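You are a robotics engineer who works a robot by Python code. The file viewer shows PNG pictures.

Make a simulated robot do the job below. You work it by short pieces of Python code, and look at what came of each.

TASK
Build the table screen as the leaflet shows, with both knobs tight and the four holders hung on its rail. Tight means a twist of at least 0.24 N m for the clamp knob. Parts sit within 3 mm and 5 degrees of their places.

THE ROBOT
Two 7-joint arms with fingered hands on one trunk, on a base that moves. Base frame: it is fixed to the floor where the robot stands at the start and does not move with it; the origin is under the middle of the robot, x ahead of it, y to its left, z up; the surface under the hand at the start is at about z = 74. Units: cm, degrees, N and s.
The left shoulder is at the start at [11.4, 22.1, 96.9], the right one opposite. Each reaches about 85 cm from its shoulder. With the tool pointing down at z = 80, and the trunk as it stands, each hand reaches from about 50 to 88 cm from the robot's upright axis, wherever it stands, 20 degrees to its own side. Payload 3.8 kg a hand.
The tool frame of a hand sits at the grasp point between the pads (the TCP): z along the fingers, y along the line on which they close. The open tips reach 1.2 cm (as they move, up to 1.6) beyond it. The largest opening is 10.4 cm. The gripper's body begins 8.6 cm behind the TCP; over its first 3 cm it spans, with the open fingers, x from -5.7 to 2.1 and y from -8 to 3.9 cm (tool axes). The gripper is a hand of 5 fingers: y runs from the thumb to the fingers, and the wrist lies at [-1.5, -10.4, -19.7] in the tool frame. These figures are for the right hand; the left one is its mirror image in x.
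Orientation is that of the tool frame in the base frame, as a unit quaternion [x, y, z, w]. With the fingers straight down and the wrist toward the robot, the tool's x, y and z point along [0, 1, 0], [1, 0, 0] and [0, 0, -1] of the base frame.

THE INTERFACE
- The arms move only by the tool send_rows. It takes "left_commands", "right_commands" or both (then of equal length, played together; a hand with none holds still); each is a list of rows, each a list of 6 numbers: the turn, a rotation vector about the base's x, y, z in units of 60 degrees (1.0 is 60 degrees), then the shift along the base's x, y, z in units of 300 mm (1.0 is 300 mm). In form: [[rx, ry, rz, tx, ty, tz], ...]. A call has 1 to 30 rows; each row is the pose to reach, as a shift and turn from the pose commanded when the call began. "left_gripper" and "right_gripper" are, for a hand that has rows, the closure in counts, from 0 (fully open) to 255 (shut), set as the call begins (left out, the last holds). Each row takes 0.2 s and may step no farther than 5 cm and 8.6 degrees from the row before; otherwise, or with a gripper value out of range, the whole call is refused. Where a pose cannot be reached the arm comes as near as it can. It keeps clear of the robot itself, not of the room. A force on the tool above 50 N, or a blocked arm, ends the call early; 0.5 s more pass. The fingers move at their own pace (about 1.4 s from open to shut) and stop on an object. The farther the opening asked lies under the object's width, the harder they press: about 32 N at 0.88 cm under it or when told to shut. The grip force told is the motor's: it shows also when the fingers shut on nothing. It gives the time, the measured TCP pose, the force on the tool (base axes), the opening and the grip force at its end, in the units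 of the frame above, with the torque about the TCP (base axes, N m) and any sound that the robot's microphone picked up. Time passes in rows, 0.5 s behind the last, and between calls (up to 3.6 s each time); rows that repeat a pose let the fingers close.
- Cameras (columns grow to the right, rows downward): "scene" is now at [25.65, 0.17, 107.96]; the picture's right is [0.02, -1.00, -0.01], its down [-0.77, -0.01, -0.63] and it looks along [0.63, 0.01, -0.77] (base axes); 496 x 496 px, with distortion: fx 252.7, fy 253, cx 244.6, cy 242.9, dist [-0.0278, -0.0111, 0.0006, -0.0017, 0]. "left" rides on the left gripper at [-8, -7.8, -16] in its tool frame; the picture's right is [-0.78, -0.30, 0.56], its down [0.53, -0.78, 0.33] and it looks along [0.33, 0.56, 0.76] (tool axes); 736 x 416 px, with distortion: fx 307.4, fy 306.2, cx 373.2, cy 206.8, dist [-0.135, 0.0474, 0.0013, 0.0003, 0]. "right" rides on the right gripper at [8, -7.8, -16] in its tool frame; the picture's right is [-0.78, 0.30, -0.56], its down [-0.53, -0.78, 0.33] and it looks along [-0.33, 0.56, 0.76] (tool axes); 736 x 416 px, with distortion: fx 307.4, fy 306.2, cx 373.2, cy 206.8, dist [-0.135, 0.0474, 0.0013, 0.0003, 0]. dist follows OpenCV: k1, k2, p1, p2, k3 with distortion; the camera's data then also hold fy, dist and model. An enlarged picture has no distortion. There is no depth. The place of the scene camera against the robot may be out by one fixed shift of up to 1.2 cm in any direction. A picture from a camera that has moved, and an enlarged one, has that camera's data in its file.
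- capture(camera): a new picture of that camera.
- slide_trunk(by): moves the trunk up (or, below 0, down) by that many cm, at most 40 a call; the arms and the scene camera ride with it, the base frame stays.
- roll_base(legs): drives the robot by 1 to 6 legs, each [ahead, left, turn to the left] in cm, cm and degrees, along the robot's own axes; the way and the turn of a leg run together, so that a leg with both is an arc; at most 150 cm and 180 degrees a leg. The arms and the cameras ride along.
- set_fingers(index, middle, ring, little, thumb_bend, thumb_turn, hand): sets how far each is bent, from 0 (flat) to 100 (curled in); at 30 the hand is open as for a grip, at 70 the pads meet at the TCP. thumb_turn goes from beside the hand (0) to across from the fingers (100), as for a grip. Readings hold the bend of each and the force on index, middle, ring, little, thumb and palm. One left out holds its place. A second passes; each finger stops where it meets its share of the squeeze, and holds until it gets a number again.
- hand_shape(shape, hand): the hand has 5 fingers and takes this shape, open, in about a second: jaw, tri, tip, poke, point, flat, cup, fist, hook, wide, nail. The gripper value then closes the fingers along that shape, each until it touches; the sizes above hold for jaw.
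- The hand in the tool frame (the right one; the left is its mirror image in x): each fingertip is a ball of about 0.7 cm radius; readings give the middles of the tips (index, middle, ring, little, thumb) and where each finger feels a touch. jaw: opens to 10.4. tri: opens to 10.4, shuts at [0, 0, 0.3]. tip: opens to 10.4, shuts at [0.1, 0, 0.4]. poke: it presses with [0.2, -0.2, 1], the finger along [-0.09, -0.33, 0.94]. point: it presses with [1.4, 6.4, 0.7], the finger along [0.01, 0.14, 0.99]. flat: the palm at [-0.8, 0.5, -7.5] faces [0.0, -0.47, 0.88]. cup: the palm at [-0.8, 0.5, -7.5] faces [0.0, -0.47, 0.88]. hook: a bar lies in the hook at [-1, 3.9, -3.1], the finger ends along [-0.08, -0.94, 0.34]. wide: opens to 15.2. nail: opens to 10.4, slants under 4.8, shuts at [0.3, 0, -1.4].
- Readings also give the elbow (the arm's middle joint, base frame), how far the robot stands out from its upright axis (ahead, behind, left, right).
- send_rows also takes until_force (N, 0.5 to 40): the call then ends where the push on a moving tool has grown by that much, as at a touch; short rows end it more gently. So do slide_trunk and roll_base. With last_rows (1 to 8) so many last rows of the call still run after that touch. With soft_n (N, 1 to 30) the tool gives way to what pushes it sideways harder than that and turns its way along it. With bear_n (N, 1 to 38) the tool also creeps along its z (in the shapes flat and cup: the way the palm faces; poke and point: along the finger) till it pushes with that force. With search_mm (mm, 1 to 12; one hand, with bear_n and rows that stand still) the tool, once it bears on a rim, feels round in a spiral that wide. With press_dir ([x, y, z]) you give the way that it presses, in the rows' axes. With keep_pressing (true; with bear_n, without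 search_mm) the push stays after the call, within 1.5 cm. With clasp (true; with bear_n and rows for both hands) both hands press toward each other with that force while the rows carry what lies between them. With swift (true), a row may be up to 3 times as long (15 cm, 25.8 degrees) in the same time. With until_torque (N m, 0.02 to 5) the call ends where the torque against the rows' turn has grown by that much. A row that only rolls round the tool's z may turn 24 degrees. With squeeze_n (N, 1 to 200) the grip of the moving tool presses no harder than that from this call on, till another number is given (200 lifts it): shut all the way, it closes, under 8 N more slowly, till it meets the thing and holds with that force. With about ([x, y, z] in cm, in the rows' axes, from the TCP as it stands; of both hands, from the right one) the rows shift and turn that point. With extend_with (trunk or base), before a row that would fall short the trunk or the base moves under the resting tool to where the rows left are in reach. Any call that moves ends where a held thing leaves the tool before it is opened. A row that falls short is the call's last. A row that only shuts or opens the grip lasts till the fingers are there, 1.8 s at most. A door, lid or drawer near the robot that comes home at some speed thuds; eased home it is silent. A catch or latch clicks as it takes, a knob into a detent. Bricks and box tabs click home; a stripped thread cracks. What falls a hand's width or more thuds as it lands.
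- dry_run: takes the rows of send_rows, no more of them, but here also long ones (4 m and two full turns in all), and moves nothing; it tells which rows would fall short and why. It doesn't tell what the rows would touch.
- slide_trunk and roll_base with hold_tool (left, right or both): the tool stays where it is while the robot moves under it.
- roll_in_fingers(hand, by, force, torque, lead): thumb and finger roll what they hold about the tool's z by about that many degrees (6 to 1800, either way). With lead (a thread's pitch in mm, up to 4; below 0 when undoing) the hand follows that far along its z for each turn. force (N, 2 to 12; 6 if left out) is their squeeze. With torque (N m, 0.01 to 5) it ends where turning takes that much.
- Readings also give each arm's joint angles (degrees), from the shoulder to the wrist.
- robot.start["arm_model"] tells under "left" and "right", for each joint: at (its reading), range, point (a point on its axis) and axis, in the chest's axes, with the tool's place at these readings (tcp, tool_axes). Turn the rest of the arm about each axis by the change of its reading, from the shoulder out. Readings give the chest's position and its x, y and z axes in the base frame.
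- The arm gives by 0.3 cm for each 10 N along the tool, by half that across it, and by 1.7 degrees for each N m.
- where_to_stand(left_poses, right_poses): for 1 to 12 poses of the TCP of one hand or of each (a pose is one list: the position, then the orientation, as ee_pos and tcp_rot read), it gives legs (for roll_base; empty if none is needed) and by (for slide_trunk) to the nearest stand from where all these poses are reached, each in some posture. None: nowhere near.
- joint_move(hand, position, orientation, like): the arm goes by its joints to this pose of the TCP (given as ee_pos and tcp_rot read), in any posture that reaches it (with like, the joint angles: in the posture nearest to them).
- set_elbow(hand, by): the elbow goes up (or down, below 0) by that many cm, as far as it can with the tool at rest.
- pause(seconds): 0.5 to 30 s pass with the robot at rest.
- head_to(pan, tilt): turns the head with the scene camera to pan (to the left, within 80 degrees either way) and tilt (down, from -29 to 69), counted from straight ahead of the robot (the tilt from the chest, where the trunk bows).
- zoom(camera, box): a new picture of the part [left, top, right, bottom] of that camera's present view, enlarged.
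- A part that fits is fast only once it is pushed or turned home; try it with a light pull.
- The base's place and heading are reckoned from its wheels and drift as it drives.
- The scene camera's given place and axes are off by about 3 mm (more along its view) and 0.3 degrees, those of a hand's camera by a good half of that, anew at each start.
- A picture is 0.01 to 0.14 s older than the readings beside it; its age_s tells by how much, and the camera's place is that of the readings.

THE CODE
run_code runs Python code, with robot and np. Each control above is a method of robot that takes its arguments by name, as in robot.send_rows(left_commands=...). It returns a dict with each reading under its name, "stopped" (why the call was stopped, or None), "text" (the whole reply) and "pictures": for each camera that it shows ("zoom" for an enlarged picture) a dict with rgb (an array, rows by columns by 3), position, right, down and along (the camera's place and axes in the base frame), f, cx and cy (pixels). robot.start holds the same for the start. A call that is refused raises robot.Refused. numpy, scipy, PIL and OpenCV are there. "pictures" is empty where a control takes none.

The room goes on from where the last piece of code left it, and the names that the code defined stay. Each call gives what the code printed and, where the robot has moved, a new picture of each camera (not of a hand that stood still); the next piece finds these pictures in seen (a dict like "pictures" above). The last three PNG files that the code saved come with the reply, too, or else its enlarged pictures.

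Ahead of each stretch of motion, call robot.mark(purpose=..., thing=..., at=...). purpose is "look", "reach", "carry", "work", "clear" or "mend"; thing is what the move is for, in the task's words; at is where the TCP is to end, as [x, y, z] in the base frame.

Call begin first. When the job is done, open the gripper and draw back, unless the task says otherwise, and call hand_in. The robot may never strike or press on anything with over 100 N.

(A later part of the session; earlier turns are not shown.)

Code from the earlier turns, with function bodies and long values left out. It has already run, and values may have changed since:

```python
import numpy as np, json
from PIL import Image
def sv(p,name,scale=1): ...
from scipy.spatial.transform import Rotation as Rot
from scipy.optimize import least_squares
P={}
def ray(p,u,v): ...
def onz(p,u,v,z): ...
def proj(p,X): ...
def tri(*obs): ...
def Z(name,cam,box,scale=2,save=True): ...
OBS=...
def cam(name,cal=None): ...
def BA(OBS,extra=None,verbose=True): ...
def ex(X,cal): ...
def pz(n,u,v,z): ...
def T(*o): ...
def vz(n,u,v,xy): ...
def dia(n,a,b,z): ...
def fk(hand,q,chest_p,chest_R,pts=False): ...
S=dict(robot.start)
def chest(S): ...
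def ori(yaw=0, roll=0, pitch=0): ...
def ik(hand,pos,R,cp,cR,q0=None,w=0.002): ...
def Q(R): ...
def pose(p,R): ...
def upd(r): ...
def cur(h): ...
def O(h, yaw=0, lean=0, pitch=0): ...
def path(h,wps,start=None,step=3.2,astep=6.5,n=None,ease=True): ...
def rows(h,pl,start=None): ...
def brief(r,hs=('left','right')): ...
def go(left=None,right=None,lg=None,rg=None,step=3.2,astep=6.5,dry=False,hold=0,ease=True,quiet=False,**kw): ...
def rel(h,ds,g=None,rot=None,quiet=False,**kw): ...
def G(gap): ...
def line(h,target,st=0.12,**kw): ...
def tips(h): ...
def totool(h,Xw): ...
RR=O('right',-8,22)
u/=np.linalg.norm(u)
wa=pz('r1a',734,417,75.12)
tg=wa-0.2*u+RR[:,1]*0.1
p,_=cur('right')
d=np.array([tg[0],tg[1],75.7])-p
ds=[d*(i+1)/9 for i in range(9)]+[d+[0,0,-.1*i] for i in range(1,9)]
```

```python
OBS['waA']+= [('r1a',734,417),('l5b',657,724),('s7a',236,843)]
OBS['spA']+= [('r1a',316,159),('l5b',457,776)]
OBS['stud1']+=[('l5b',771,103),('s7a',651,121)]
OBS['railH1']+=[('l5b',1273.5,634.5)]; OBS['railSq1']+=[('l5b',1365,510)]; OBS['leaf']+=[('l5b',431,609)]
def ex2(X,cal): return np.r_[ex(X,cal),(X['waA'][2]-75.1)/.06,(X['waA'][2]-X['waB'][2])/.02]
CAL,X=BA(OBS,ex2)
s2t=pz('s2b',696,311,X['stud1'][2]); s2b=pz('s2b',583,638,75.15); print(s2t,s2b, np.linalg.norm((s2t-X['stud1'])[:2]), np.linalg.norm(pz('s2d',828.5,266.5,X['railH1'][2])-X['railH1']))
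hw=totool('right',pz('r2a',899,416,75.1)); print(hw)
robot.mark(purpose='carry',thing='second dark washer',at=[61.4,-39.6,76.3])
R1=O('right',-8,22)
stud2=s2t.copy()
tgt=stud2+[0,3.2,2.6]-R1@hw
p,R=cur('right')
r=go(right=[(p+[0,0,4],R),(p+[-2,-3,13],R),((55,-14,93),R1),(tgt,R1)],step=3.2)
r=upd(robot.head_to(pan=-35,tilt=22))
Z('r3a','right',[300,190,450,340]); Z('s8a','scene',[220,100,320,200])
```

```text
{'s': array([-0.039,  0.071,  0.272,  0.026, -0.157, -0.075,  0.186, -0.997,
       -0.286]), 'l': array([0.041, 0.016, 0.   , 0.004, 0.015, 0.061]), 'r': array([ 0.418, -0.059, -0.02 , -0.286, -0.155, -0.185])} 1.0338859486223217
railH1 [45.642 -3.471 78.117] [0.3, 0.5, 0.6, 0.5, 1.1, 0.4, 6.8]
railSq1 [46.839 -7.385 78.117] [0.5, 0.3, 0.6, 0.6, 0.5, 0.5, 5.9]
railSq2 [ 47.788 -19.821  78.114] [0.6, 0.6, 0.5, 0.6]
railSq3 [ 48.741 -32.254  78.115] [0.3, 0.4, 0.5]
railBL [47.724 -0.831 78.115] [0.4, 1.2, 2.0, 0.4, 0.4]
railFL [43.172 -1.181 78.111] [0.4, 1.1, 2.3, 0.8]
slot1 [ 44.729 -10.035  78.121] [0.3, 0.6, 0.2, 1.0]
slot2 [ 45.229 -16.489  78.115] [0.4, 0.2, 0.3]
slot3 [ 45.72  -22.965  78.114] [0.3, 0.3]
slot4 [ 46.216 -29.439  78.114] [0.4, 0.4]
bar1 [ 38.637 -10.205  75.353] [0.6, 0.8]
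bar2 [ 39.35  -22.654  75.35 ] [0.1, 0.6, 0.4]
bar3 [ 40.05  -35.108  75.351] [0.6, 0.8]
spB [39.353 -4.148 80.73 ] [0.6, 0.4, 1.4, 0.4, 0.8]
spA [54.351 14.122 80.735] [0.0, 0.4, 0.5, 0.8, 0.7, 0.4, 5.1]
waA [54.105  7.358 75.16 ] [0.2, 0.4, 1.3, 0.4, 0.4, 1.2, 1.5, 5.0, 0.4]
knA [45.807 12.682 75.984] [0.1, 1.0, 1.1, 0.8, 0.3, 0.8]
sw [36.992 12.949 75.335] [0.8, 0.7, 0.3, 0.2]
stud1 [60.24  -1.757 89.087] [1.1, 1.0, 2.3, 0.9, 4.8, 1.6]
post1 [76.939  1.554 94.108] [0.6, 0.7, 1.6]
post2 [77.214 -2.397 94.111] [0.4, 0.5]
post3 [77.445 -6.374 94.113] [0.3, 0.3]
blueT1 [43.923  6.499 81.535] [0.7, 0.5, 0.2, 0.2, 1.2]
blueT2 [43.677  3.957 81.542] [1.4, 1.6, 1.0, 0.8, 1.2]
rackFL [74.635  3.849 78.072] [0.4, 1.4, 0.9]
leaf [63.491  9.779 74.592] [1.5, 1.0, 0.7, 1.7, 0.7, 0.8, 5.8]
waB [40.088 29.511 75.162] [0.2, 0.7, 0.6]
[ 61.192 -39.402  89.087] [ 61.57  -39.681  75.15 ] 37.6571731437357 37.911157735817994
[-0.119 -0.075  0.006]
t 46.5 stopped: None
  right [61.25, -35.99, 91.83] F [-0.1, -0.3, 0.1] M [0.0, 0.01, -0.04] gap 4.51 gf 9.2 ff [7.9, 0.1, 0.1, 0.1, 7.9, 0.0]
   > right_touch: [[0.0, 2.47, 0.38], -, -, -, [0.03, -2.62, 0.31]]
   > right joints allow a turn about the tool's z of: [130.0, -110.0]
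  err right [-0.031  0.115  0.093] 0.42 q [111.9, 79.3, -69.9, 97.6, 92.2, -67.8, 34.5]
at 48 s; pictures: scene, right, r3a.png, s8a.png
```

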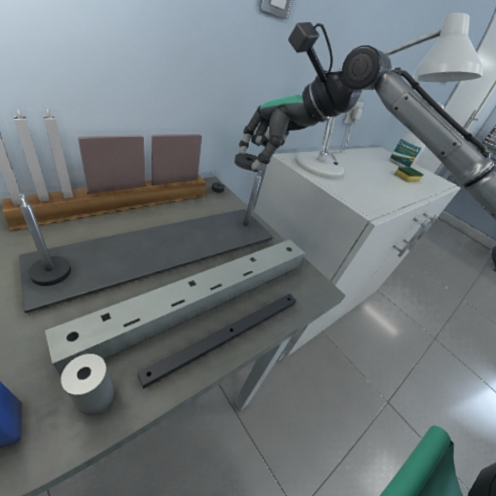

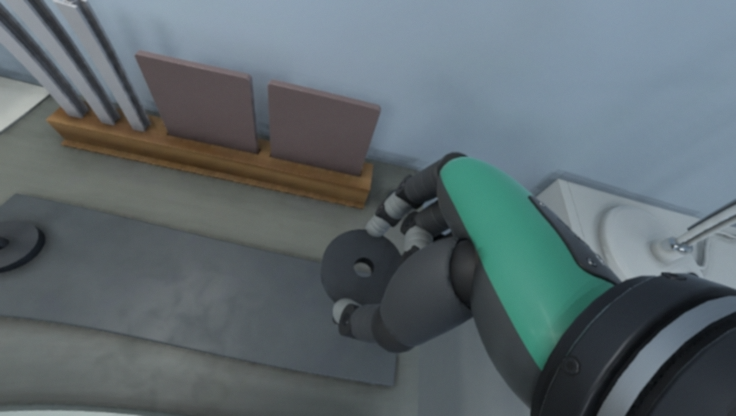

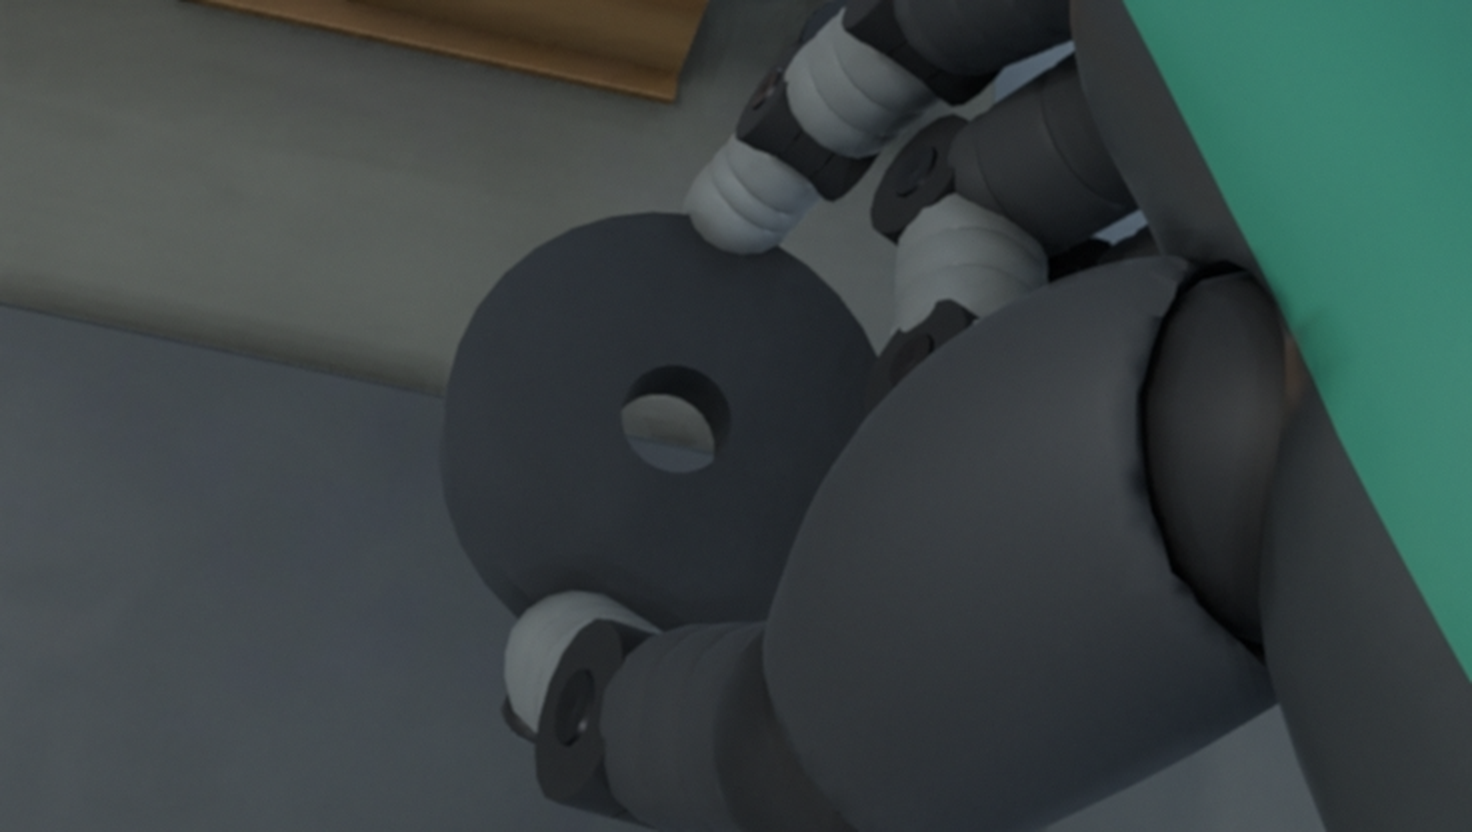

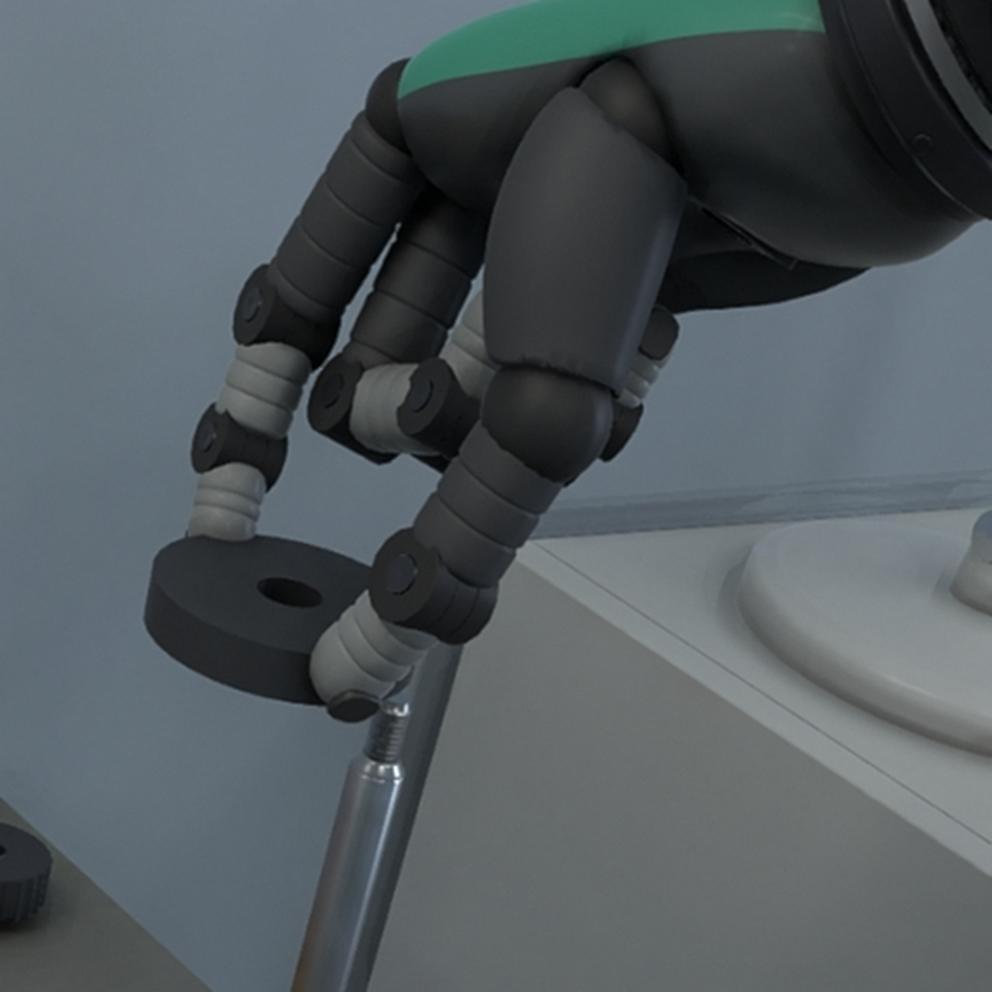

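```python
NU={}
def gkey(n): return (n[0],)+tuple(np.round(P[n]['position'],2))+tuple(np.round(P[n]['along'],3))
def cam(name,cal=None,nu=None):
    cal=cal or CAL; nu=NU if nu is None else nu
    p=dict(P[name]); c=cal[name[0]].copy(); e=nu.get(gkey(name))
    R=np.array([p['right'],p['down'],p['along']]).T
    U,_,Vt=np.linalg.svd(R); R=U@Vt
    pos=np.array(p['position'],float)+R@c[:3]
    if name[0]=='s':
        a=np.radians(P[name].get('heading',0)); pos=pos+np.array([c[6]*np.cos(a)-c[7]*np.sin(a),c[6]*np.sin(a)+c[7]*np.cos(a),c[8]])
    R=R@Rot.from_rotvec(np.radians(c[3:6])).as_matrix()
    if e is not None:
        dR=Rot.from_rotvec(np.radians(e[3:])).as_matrix()
        piv=pos if name[0]=='s' else pos+R@np.array([0,2.5,19.])
        pos=piv+dR@(pos-piv)+e[:3]; R=dR@R
    p['position']=pos; p['right'],p['down'],p['along']=R.T
    return p
from scipy.sparse import lil_matrix
def BA(OBS,extra=None,verbose=True):
    names=list(OBS); pn=sorted({n for k in names for n,_,_ in OBS[k]}); gs=sorted({gkey(n) for n in pn})
    X0=np.array([tri(*[(cam(n),u,v) for n,u,v in OBS[k]])[0] if len({gkey(n) for n,_,_ in OBS[k]})>1 else X.get(k,np.array([60,-20,80.])) for k in names])
    ng=len(gs)
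    def unpack(x): return {'s':x[:9],'l':x[9:15],'r':x[15:21]},dict(zip(gs,x[21:21+6*ng].reshape(-1,6))),x[21+6*ng:].reshape(-1,3)
    sig=np.array([.25,.25,.4,.3,.3,.3,.6,.6,.6]+[.15,.15,.2,.17,.17,.17]*2+sum([[.03]*3+[.03]*3 if g[0]=='s' else [.06]*3+[.15]*3 for g in gs],[]))
    by={n:[(i,u,v) for i,k in enumerate(names) for m,u,v in OBS[k] if m==n] for n in pn}
    by={n:(np.array([a[0] for a in l]),np.array([a[1:] for a in l])) for n,l in by.items()}
    def res(x):
        cal,nu,Xx=unpack(x); r=[x[:len(sig)]/sig]
        for n,(ix,uv) in by.items():
            c=cam(n,cal,nu); r.append(((proj(c,Xx[ix])-uv)/max(1.0,c['f']/1800)).ravel())
        if extra: r.append(extra(dict(zip(names,Xx)),cal))
        return np.concatenate(r)
    s=least_squares(res,np.r_[CAL['s'],CAL['l'],CAL['r'],np.concatenate([NU.get(g,np.zeros(6)) for g in gs]),X0.ravel()],loss='soft_l1',f_scale=2,max_nfev=25)
    cal,nu,Xx=unpack(s.x); NU.update(nu)
    if verbose:
        print(cal); 
        for g in gs: print(g[:4],nu[g])
        for k,Xk in zip(names,Xx): print(k,Xk,[round(float(np.linalg.norm(proj(cam(n,cal),Xk)[0]-[u,v])),1) for n,u,v in OBS[k]])
    return cal,dict(zip(names,Xx))
OBS['stud2']=[('s2b',696,311),('s8a',392,708)]; X['stud2']=np.array([61.4,-39.6,89.])
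OBS['stud2b']=[('s2b',583,638),('s2d',532,91)]; X['stud2b']=np.array([61.4,-39.6,75.1])
OBS['railH2']=[('s2d',828.5,266.5),('s2b',842.5,792)]; X['railH2']=np.array([48.4,-41,78.1])
def ex3(X,cal): return np.r_[ex2(X,cal),(X['railH2'][2]-X['railH1'][2])/.02,(X['stud2']-X['stud2b'])[:2]/.04,(X['stud2'][2]-X['stud1'][2])/.05,(X['stud2b'][2]-75.15)/.15,(np.linalg.norm(X['stud2']-X['stud1'])-np.linalg.norm(X['railH2']-X['railH1']))/.03]
CAL,X=BA(OBS,ex3)
hw=totool('right',pz('r2a',899,416,75.1)) if False else hw
p,R=cur('right'); print(p+R@hw, T(('s8a',290,592),('r3a',677,419)))
```

```text
{'s': array([-0.013,  0.053,  0.267,  0.069, -0.118, -0.043,  0.147, -0.811,
       -0.381]), 'l': array([-0.065,  0.09 , -0.005, -0.102,  0.017,  0.117]), 'r': array([ 0.18 , -0.009, -0.069, -0.131,  0.03 , -0.067])}
('l', np.float64(33.7), np.float64(33.96), np.float64(100.87)) [-0.014  0.003  0.001 -0.067  0.073 -0.038]
('l', np.float64(36.03), np.float64(9.05), np.float64(117.34)) [ 0.063 -0.026  0.005  0.032 -0.068 -0.015]
('l', np.float64(41.36), np.float64(17.67), np.float64(109.84)) [-0.045  0.061 -0.009  0.126  0.109 -0.021]
('r', np.float64(38.3), np.float64(-10.72), np.float64(123.15)) [-0.022  0.022 -0.003 -0.015  0.123 -0.005]
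('r', np.float64(46.61), np.float64(9.7), np.float64(97.91)) [ 0.021 -0.05   0.006 -0.017 -0.004 -0.009]
('s', np.float64(24.32), np.float64(5.05), np.float64(108.25)) [-0.007 -0.    -0.003 -0.002  0.005  0.003]
('s', np.float64(24.57), np.float64(-5.95), np.float64(109.85)) [ 0.003 -0.008  0.02  -0.014 -0.013 -0.003]
('s', np.float64(24.86), np.float64(-4.81), np.float64(108.85)) [ 0.006  0.01  -0.001  0.009  0.001  0.003]
('s', np.float64(24.9), np.float64(5.52), np.float64(109.64)) [ 0.004 -0.002 -0.001 -0.006 -0.008  0.004]
('s', np.float64(26.1), np.float64(-0.0), np.float64(108.15)) [-0.006 -0.001 -0.014  0.006  0.01  -0.004]
railH1 [45.622 -3.322 78.067] [0.2, 0.4, 0.4, 0.6, 0.9, 0.2, 0.5]
railSq1 [46.819 -7.237 78.063] [0.3, 0.2, 0.6, 0.6, 0.5, 0.3, 0.5]
railSq2 [ 47.763 -19.672  78.06 ] [0.5, 0.4, 0.4, 0.6]
railSq3 [ 48.707 -32.106  78.064] [0.1, 0.5, 0.6]
railBL [47.713 -0.684 78.058] [0.4, 1.2, 1.2, 0.4, 0.2]
railFL [43.162 -1.032 78.053] [0.3, 1.0, 1.6, 0.7]
slot1 [44.712 -9.889 78.072] [0.1, 0.8, 0.7, 0.9]
slot2 [ 45.204 -16.337  78.062] [0.3, 0.0, 0.3]
slot3 [ 45.69  -22.811  78.061] [0.1, 0.2]
slot4 [ 46.181 -29.286  78.061] [0.2, 0.2]
bar1 [ 38.62  -10.05   75.305] [0.5, 0.6]
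bar2 [ 39.319 -22.492  75.299] [0.4, 0.4, 0.5]
bar3 [ 40.013 -34.945  75.302] [0.5, 0.7]
spB [39.336 -4.001 80.677] [0.5, 0.2, 0.6, 0.7, 1.0]
spA [54.358 14.268 80.681] [0.3, 0.3, 0.2, 0.4, 0.3, 0.1, 0.4]
waA [54.106  7.496 75.096] [0.1, 0.4, 0.7, 0.4, 0.4, 0.8, 0.1, 0.4, 0.6]
knA [45.815 12.826 75.924] [0.1, 0.7, 0.6, 0.3, 0.3, 0.4]
sw [36.989 13.102 75.298] [0.5, 0.4, 0.3, 0.2]
stud1 [60.239 -1.614 89.001] [0.6, 0.7, 0.8, 0.6, 0.4, 0.8]
post1 [76.942  1.686 94.07 ] [0.3, 0.3, 0.6]
post2 [77.2   -2.264 94.072] [0.4, 0.6]
post3 [77.428 -6.242 94.076] [0.3, 0.3]
blueT1 [43.923  6.644 81.479] [0.5, 0.2, 0.5, 0.2, 0.9]
blueT2 [43.673  4.103 81.493] [1.0, 1.3, 0.6, 0.6, 1.1]
rackFL [74.688  3.988 77.995] [0.4, 1.6, 1.1]
leaf [63.513  9.921 74.513] [1.1, 0.3, 0.8, 1.7, 0.4, 0.5, 1.2]
waB [40.107 29.658 75.099] [0.3, 0.5, 0.2]
stud2 [ 61.392 -39.474  88.926] [0.3, 0.9]
stud2b [ 61.409 -39.459  75.2  ] [0.7, 0.1]
railH2 [ 48.461 -41.104  78.073] [0.4, 0.2]
[ 61.191 -36.077  91.73 ] (array([ 61.124, -36.015,  91.642]), [0.07, 0.07])
at 48 s; pictures: none, as the robot has not moved
```

```python
stud2=np.array([61.40,-39.47,88.95]); stud1=X['stud1'].copy()
p,R=cur('right'); hw=totool('right',[61.16,-36.05,91.69])
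t1=stud2+[0,0,1.9]-R1@hw
r=go(right=[(t1+[0,.6,.5],R1),(t1,R1),(t1-[0,0,2.0],R1)],step=.9,until_force=3)
Z('r3b','right',[320,220,410,310])
p,R=cur('right'); print(p+R@hw, proj(cam('r3b'),[stud2,p+R@hw]))
```

```text
t 50.7 stopped: None
  right [61.34, -39.43, 89.04] F [-0.3, -0.1, -0.7] M [0.02, -0.01, 0.0] gap 4.51 gf 9.1 ff [8.0, 0.0, 0.0, 0.0, 7.9, 0.0]
   > right_touch: [[0.0, 2.5, 0.32], -, -, -, [-0.13, -2.6, 0.31]]
   > right joints allow a turn about the tool's z of: [130.0, -100.0]
  err right [-0.18 -0.03  0.1 ] 0.28 q [107.9, 81.6, -70.1, 94.2, 94.9, -64.3, 27.9]
[ 61.219 -39.499  88.95 ] [[744.549 406.763]
 [744.083 432.013]]
at 51 s; pictures: scene, right, r3b.png
```

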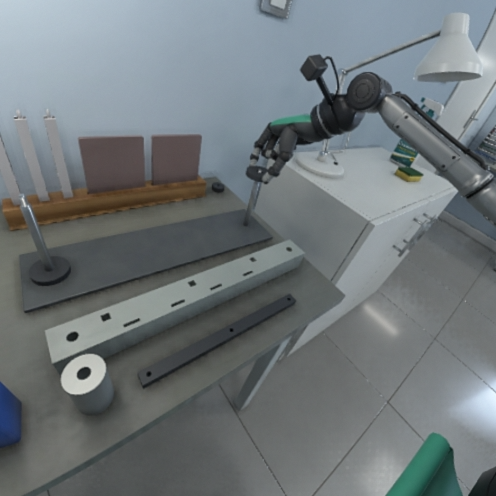

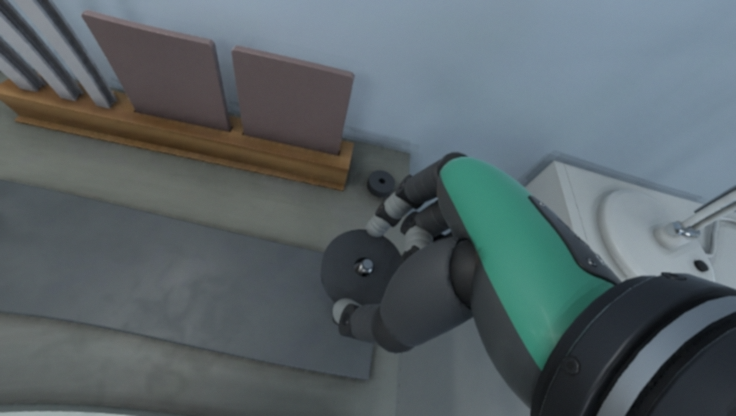

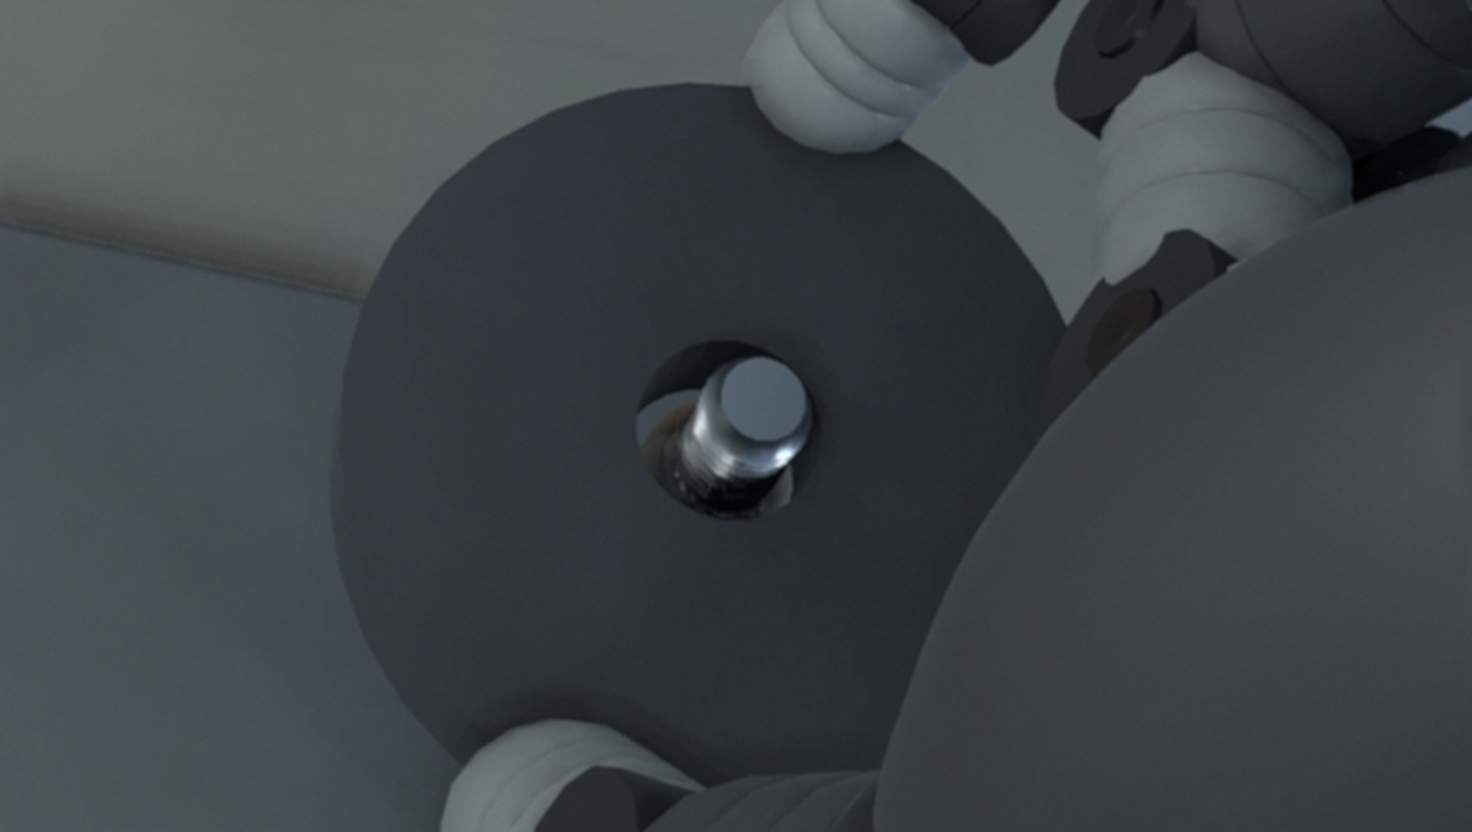

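```python
a=pz('r3b',763,398,88.95); b=pz('r3b',727,429,88.9); d=a-b; print(a,b,d)
dz=76.6-cur('right')[0][2]
ds=[[d[0],d[1],-.15],[d[0],d[1],-.45],[d[0],d[1],-.8],[d[0],d[1],-1.2]]+[[d[0],d[1],-1.2+(dz+1.2)*i/20] for i in range(1,21)]+[[d[0],d[1],dz-.12*i] for i in range(1,7)]
r=rel('right',ds,until_force=4,soft_n=1.5)
Z('r3c','right',[300,190,450,340])
```

```text
[ 61.495 -39.586  88.95 ] [ 61.231 -39.385  88.9  ] [ 0.264 -0.201  0.05 ]
t 57.5 stopped: stopped in row 30 (right hand): the force on the tool changed by as much as was asked; the commanded pose now lies on the row's line, as far along as the tool got
  right [61.64, -39.65, 76.23] F [0.2, 0.9, 1.2] M [0.01, 0.0, -0.01] gap 4.5 gf 9.4 ff [7.9, 0.0, 0.0, 0.1, 9.3, 0.0]
   > right_touch: [[0.06, 2.54, 0.38], -, -, -, [-0.1, -2.71, 0.35]]
   > right joints allow a turn about the tool's z of: [150.0, -100.0]
   > stopped in row 30 (right hand): the force on the tool changed by as much as was asked; the commanded pose now lies on the row's line, as far along as the tool got
at 57 s; pictures: scene, right, r3c.png
```

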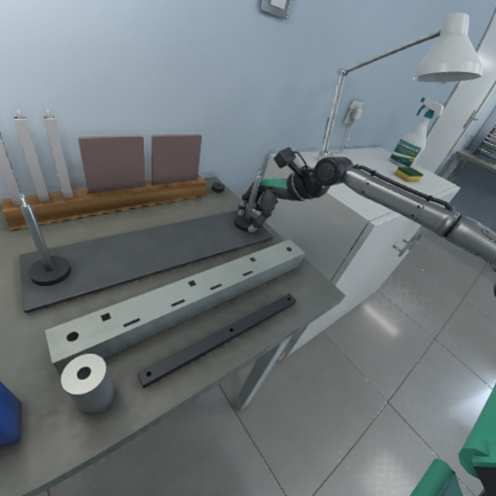

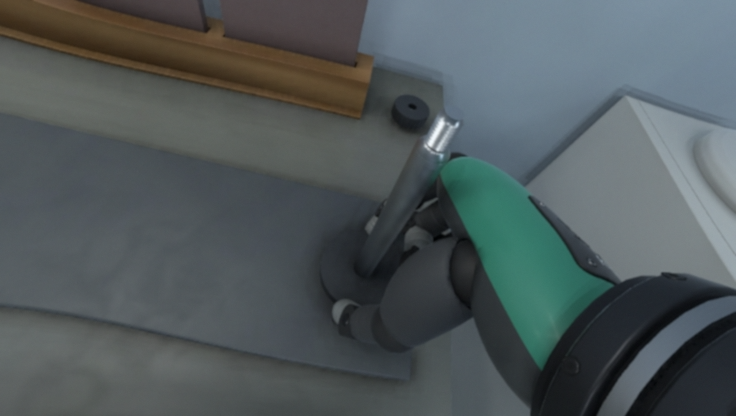

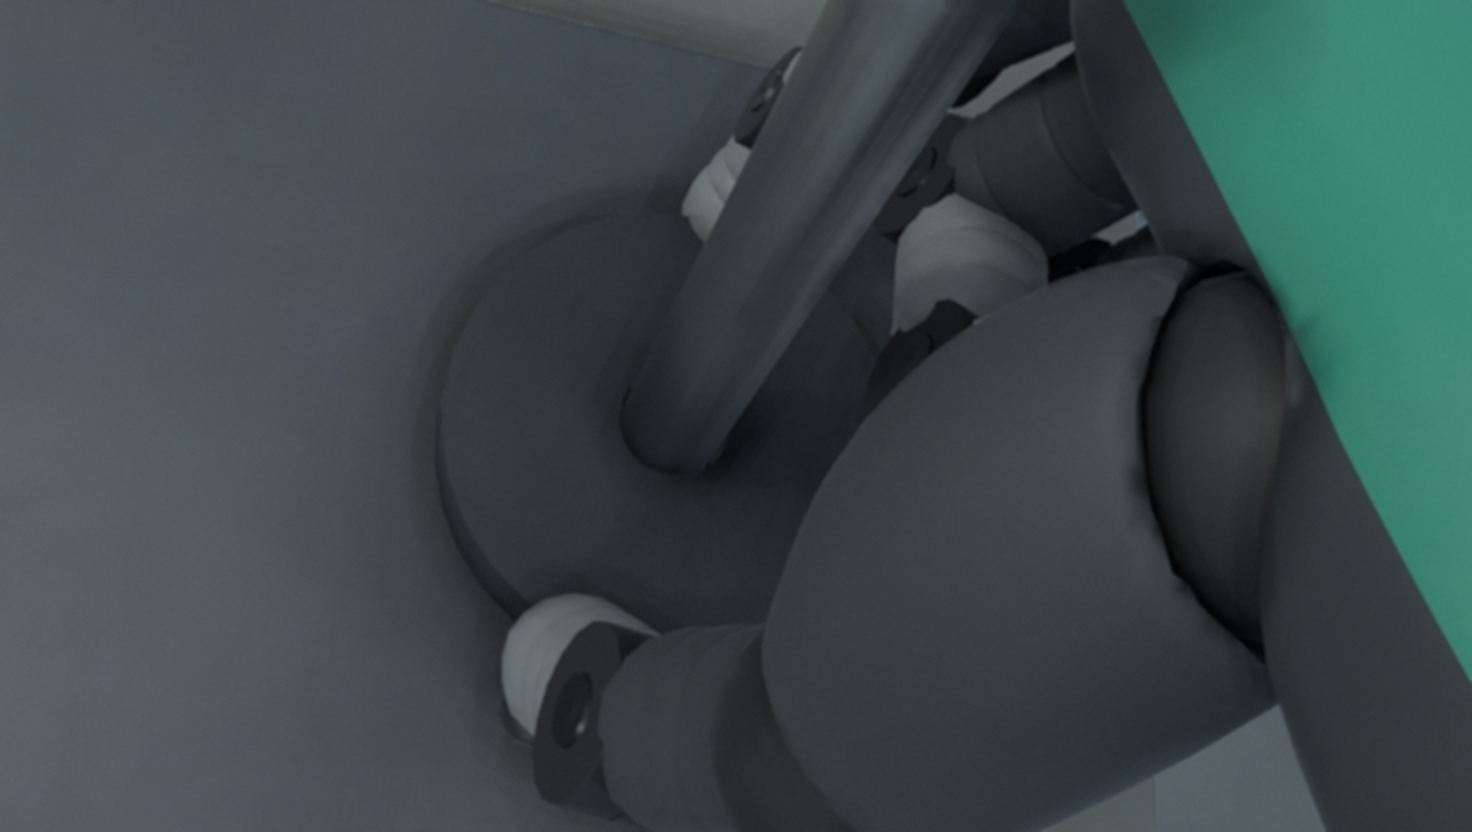

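```python
Z('r3d','right',[340,40,460,160],save=False)
p,R=cur('right'); stud2r=p+R@hw; print(stud2r)
robot.mark(purpose='clear',thing='second dark washer',at=[56,-40,91])
r=rel('right',[[0,0,0],[0,0,.1]],g=G(6.6),quiet=True)
r=go(right=[(p+[-.3,-1.6,2.5],R),(p+[-3,-3,10],R),((53,-36,93),R)],step=3)
spA=X['spA'].copy(); spB=X['spB'].copy()
for yaw in [-30,-10,10,30]:
    go(right=[((42,-12,92),O('right',yaw,20)),((39.3,-4.2,85),),((39.3,-4.2,79.5),)],dry=True)
Image.fromarray(P['r3d']['rgb']).save('r3d.png')
```

```text
[ 61.519 -39.719  76.141]
t 61.6 stopped: None
  right [53.07, -35.94, 92.86] F [0.2, -0.4, -0.2] M [0.01, -0.02, 0.03] gap 6.69 gf 0.0 ff [0.0, 0.1, 0.1, 0.0, 0.1, 0.1]
   > right joints allow a turn about the tool's z of: [140.0, -120.0]
  err right [ 0.07  0.06 -0.14] 0.19 q [103.8, 94.1, -59.1, 113.3, 98.0, -69.0, 37.0]
16 right hand would fall short: row 7, 8, 9, 10, 11, 12, 13, 14, 15, 16 (row 7: joint 4 at its end (1 is at the shoulder); short by 1.8 cm and 2.0 degrees; the last pose is in reach with the trunk moved by 10.0 cm; with extend_with the robot looks for a place from which the rows are in reach)
right fingertips at the last pose, as now bent (base frame): [[42.8, -6.2, 79.2], [37.6, -6.2, 83.7], [36.5, -7.6, 83.8], [35.7, -8.6, 84.1], [35.7, -2.1, 79.3]]
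16 right hand would fall short: row 8, 9, 10, 11, 12, 13, 14, 15, 16 (row 8: joint 4 at its end (1 is at the shoulder); short by 1.6 cm and 0.0 degrees; the last pose is in reach with the trunk moved by 10.0 cm; with extend_with the robot looks for a place from which the rows are in reach)
right fingertips at the last pose, as now bent (base frame): [[43.3, -4.8, 79.2], [38.4, -6.7, 83.7], [37.8, -8.3, 83.8], [37.4, -9.5, 84.1], [35.2, -3.5, 79.3]]
16 right hand would fall short: row 11, 12, 13, 14, 15, 16 (row 11: joint 4 at its end (1 is at the shoulder); short by 3.4 cm and 0.0 degrees; the last pose is in reach with the trunk moved by 10.0 cm; with extend_with the robot looks for a place from which the rows are in reach)
right fingertips at the last pose, as now bent (base frame): [[43.2, -3.4, 79.2], [39.3, -6.8, 83.7], [39.3, -8.6, 83.8], [39.3, -9.9, 84.1], [35.2, -4.9, 79.3]]
16 right hand would fall short: row 13, 14, 15, 16 (row 13: joint 4 at its end (1 is at the shoulder); short by 1.1 cm and 0.0 degrees; the last pose is in reach with the trunk moved by 5.0 cm; with extend_with the robot looks for a place from which the rows are in reach)
right fingertips at the last pose, as now bent (base frame): [[42.7, -2.1, 79.2], [40.1, -6.6, 83.7], [40.7, -8.3, 83.8], [41.2, -9.5, 84.1], [35.6, -6.2, 79.3]]
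at 62 s; pictures: scene, right, r3d.png
```

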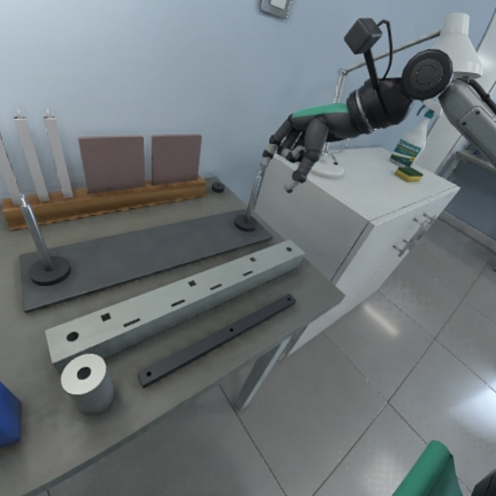

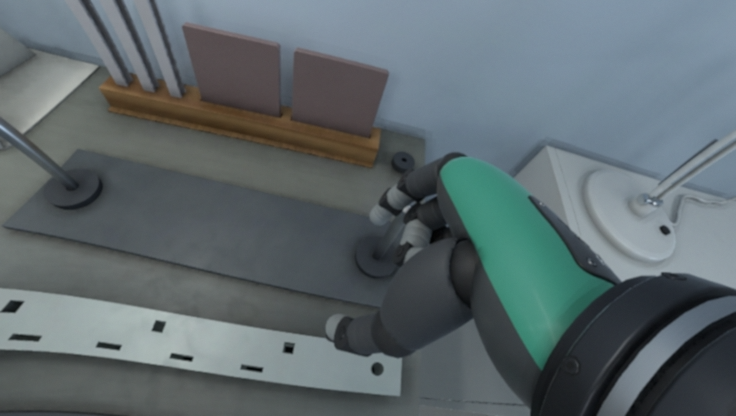

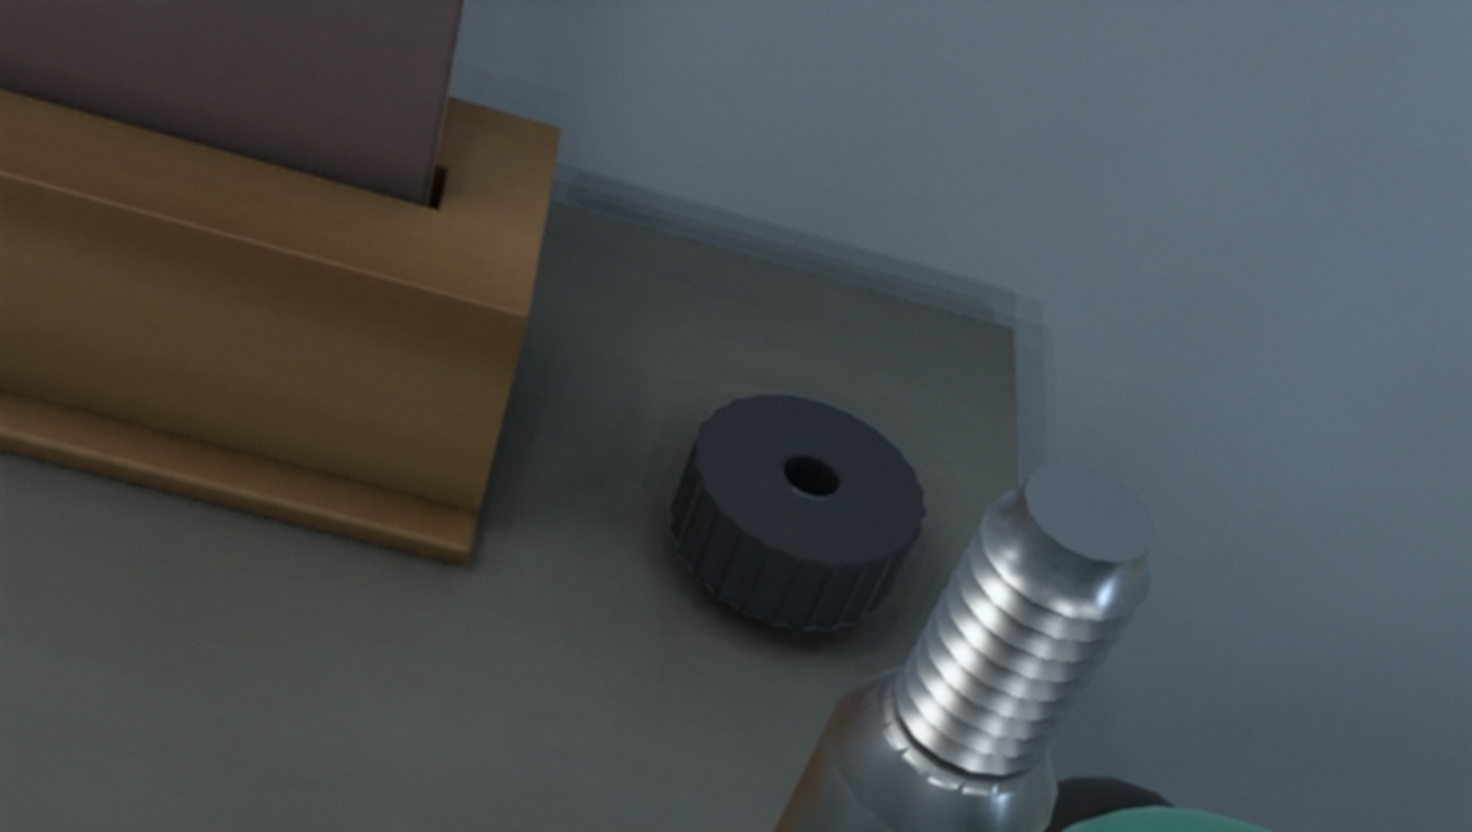

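```python
Z('r4a','right',[140,290,420,416],save=False); Z('r4b','right',[60,10,430,200],save=False)
robot.mark(purpose='reach',thing='spacers',at=[39.3,-4.2,79.5])
r=upd(robot.slide_trunk(by=10)); print(r['text'])
for n in ('r4a','r4b'): Image.fromarray(P[n]['rgb']).save(n+'.png')
for yaw in [-10,10,30]:
    go(right=[((42,-12,95),O('right',yaw,20)),((39.3,-4.2,85),),((39.3,-4.2,79.5),)],dry=True)
go(right=[((61.4,-39.5,97),O('right',-8,20)),((61.4,-39.5,81),)],dry=True)
go(left=[((54.4,14.4,85),O('left',-10,20)),((54.4,14.4,79.5),),((54.4,14.4,90),),((60.2,-1.5,97),O('left',5,20)),((60.2,-1.5,81),)],dry=True)
```

```text
time_s: 63.4
left_ee_pos: [49.87, 22.02, 102.9]
left_tcp_rot: [0.763, 0.643, -0.054, 0.047]
left_wrist_force: [0.1, -0.3, 0.8]
left_moment: [0.03, 0.01, -0.01]
left_finger_gap: 6.34
left_gripper_force: 0.0
left_shape: tip
left_bend: [45.0, 93.0, 95.0, 96.0, 45.0, 100.0]
left_finger forces: [0.1, 0.0, 0.0, 0.0, 0.1, 0.1]
left_fingertips: [[0.05, 3.88, 0.37], [0.85, -0.5, -4.69], [2.46, -0.63, -5.5], [3.66, -0.78, -6.17], [-0.07, -4.13, 0.3]]
left_joint angles: [72.3, 63.7, -33.0, 119.7, 75.7, -88.3, 38.6]
left_elbow: [20.38, 47.62, 104.63]
right_ee_pos: [52.91, -35.93, 102.74]
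right_tcp_rot: [0.742, 0.642, 0.142, -0.128]
right_wrist_force: [0.2, -0.3, 0.5]
right_moment: [0.02, -0.01, 0.02]
right_finger_gap: 6.69
right_gripper_force: 0.1
right_shape: tip
right_bend: [44.0, 93.0, 95.0, 96.0, 44.0, 100.0]
right_finger forces: [0.0, 0.0, 0.0, 0.0, 0.0, 0.0]
right_fingertips: [[-0.01, 4.12, 0.37], [-0.93, -0.37, -4.76], [-2.49, -0.76, -5.51], [-3.66, -0.86, -6.17], [0.03, -4.03, 0.29]]
right_joint angles: [63.7, 84.5, -31.4, 106.0, 91.3, -69.0, 35.9]
right_elbow: [11.44, -51.13, 108.67]
trunk travel left (down, up): [-17.6, 28.1]
robot x, y, heading: [0.19, -0.14, 0.1]
stands out: [58.6, 32.2, 55.4, 57.4]
chest position: [2.88, -0.06, 110.07]
chest axes: [[0.9792, 0.0, -0.2031], [0.0, 1.0, 0.0], [0.2031, 0.0, 0.9792]]
head pan, tilt: [-34.9, 22.0]
17 right hand would fall short: row 10, 11, 12, 13, 14, 15, 16, 17 (row 10: joint 4 at its end (1 is at the shoulder); short by 2.7 cm and 0.0 degrees; another posture of the arm reaches the last pose; with extend_with the robot looks for a place from which the rows are in reach)
right fingertips at the last pose, as now bent (base frame): [[43.4, -4.9, 79.3], [38.5, -6.7, 83.9], [37.9, -8.3, 84.0], [37.5, -9.5, 84.3], [35.4, -3.5, 79.4]]
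17 every row is in reach
right fingertips at the last pose, as now bent (base frame): [[43.4, -3.4, 79.3], [39.4, -6.8, 83.9], [39.4, -8.6, 84.0], [39.4, -9.9, 84.3], [35.3, -4.9, 79.4]]
17 every row is in reach
right fingertips at the last pose, as now bent (base frame): [[42.9, -2.1, 79.3], [40.3, -6.6, 83.9], [40.9, -8.3, 84.0], [41.3, -9.5, 84.3], [35.8, -6.2, 79.4]]
11 every row is in reach
right fingertips at the last pose, as now bent (base frame): [[65.6, -40.0, 80.8], [60.7, -42.0, 85.4], [60.2, -43.7, 85.5], [59.8, -44.9, 85.8], [57.4, -38.9, 80.9]]
24 every row is in reach
left fingertips at the last pose, as now bent (base frame): [[64.2, -1.3, 80.7], [59.6, 0.9, 85.2], [59.2, 2.7, 85.4], [59.0, 3.9, 85.7], [56.2, -2.0, 80.8]]
at 63 s; pictures: scene, right, left, r4a.png, r4b.png
```

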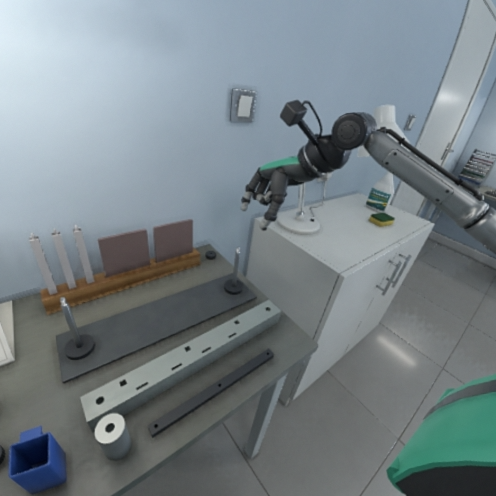

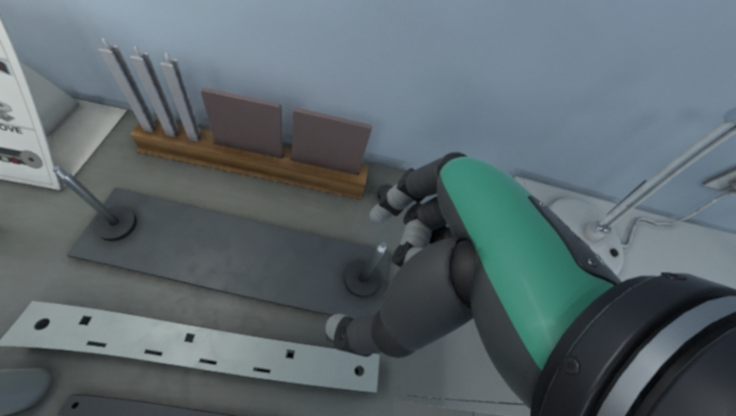

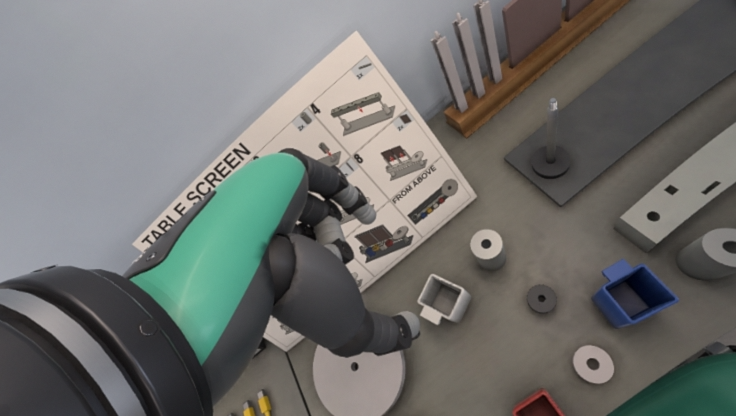

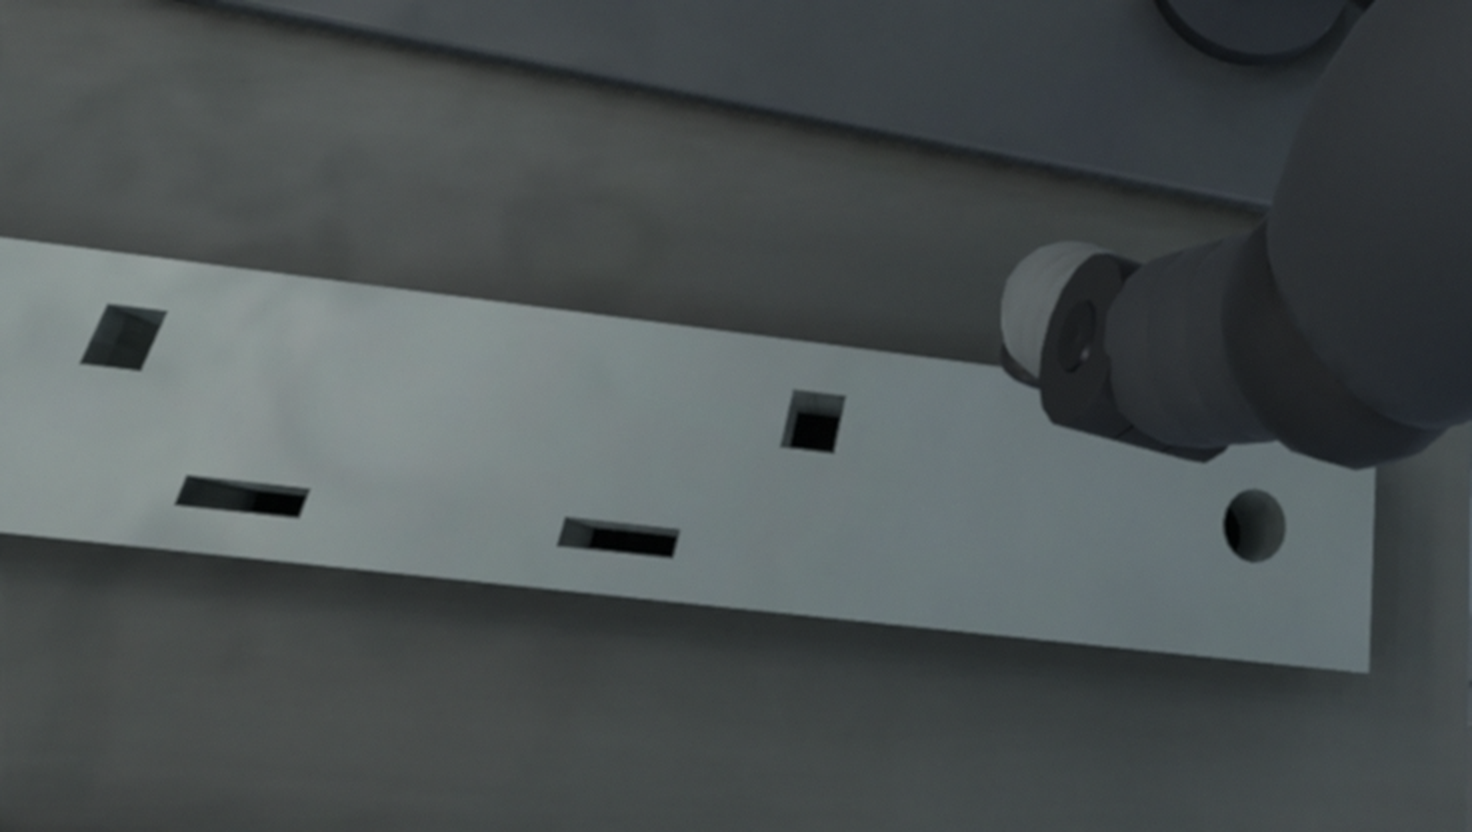

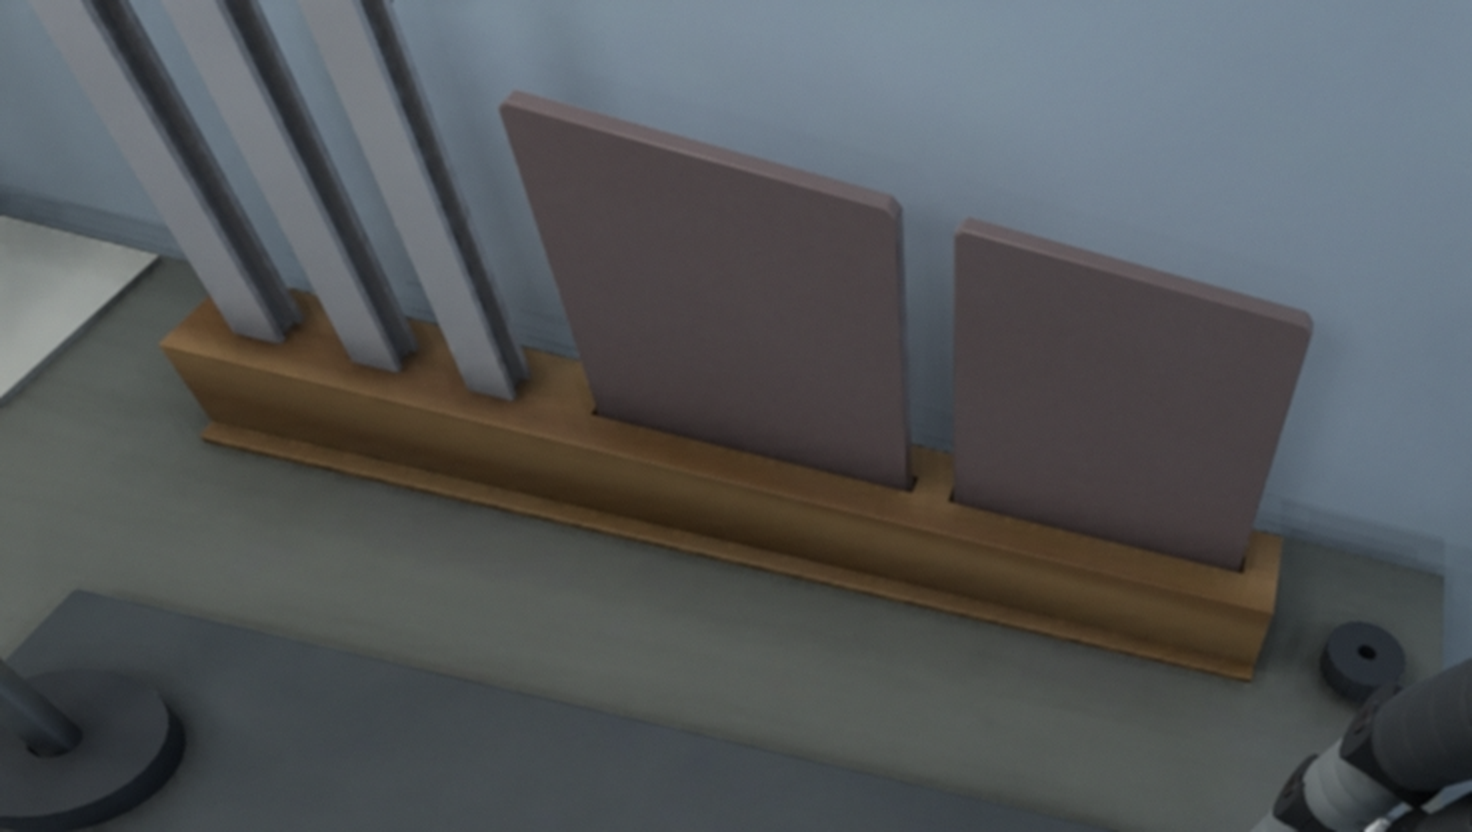

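```python
def hdir(R):
    u=R[:,2].copy(); u[2]=0; return u/np.linalg.norm(u)
r=upd(robot.head_to(pan=0,tilt=38))
RA=O('left',-10,20); RB=O('right',20,20)
ta=spA-0.15*hdir(RA); tb=spB-0.15*hdir(RB)
r=go(left=[((ta[0]-.5,ta[1]+1,92),RA),((ta[0],ta[1],84),RA)],right=[((42,-12,95),RB),((tb[0],tb[1]-.3,88),RB),((tb[0],tb[1],84),RB)],lg=G(6),rg=G(6))
Z('l6a','left',[330,200,480,350]); Z('r5a','right',[270,200,420,350])
```

```text
t 68.5 stopped: None
  left [54.4, 14.2, 83.92] F [-0.3, -0.5, 0.0] M [-0.03, 0.0, -0.01] gap 5.9 gf 0.1 ff [0.0, 0.0, 0.0, 0.1, 0.0, 0.0]
  right [39.29, -4.28, 84.14] F [0.2, -0.6, -0.1] M [-0.02, 0.04, 0.0] gap 5.89 gf 0.1 ff [0.0, 0.0, 0.0, 0.1, 0.1, 0.1]
   > left joints allow a turn about the tool's z of: [190.0, -140.0]
   > right joints allow a turn about the tool's z of: [110.0, -230.0]
  err left [ 0.015 -0.215 -0.08 ] 0.3 q [51.7, 54.7, -43.5, 112.7, 58.9, -61.0, 42.0]
  err right [-0.097 -0.139  0.14 ] 0.37 q [52.8, 57.7, -56.9, 139.4, 46.4, -64.4, 61.8]
at 69 s; pictures: scene, right, left, l6a.png, r5a.png
```

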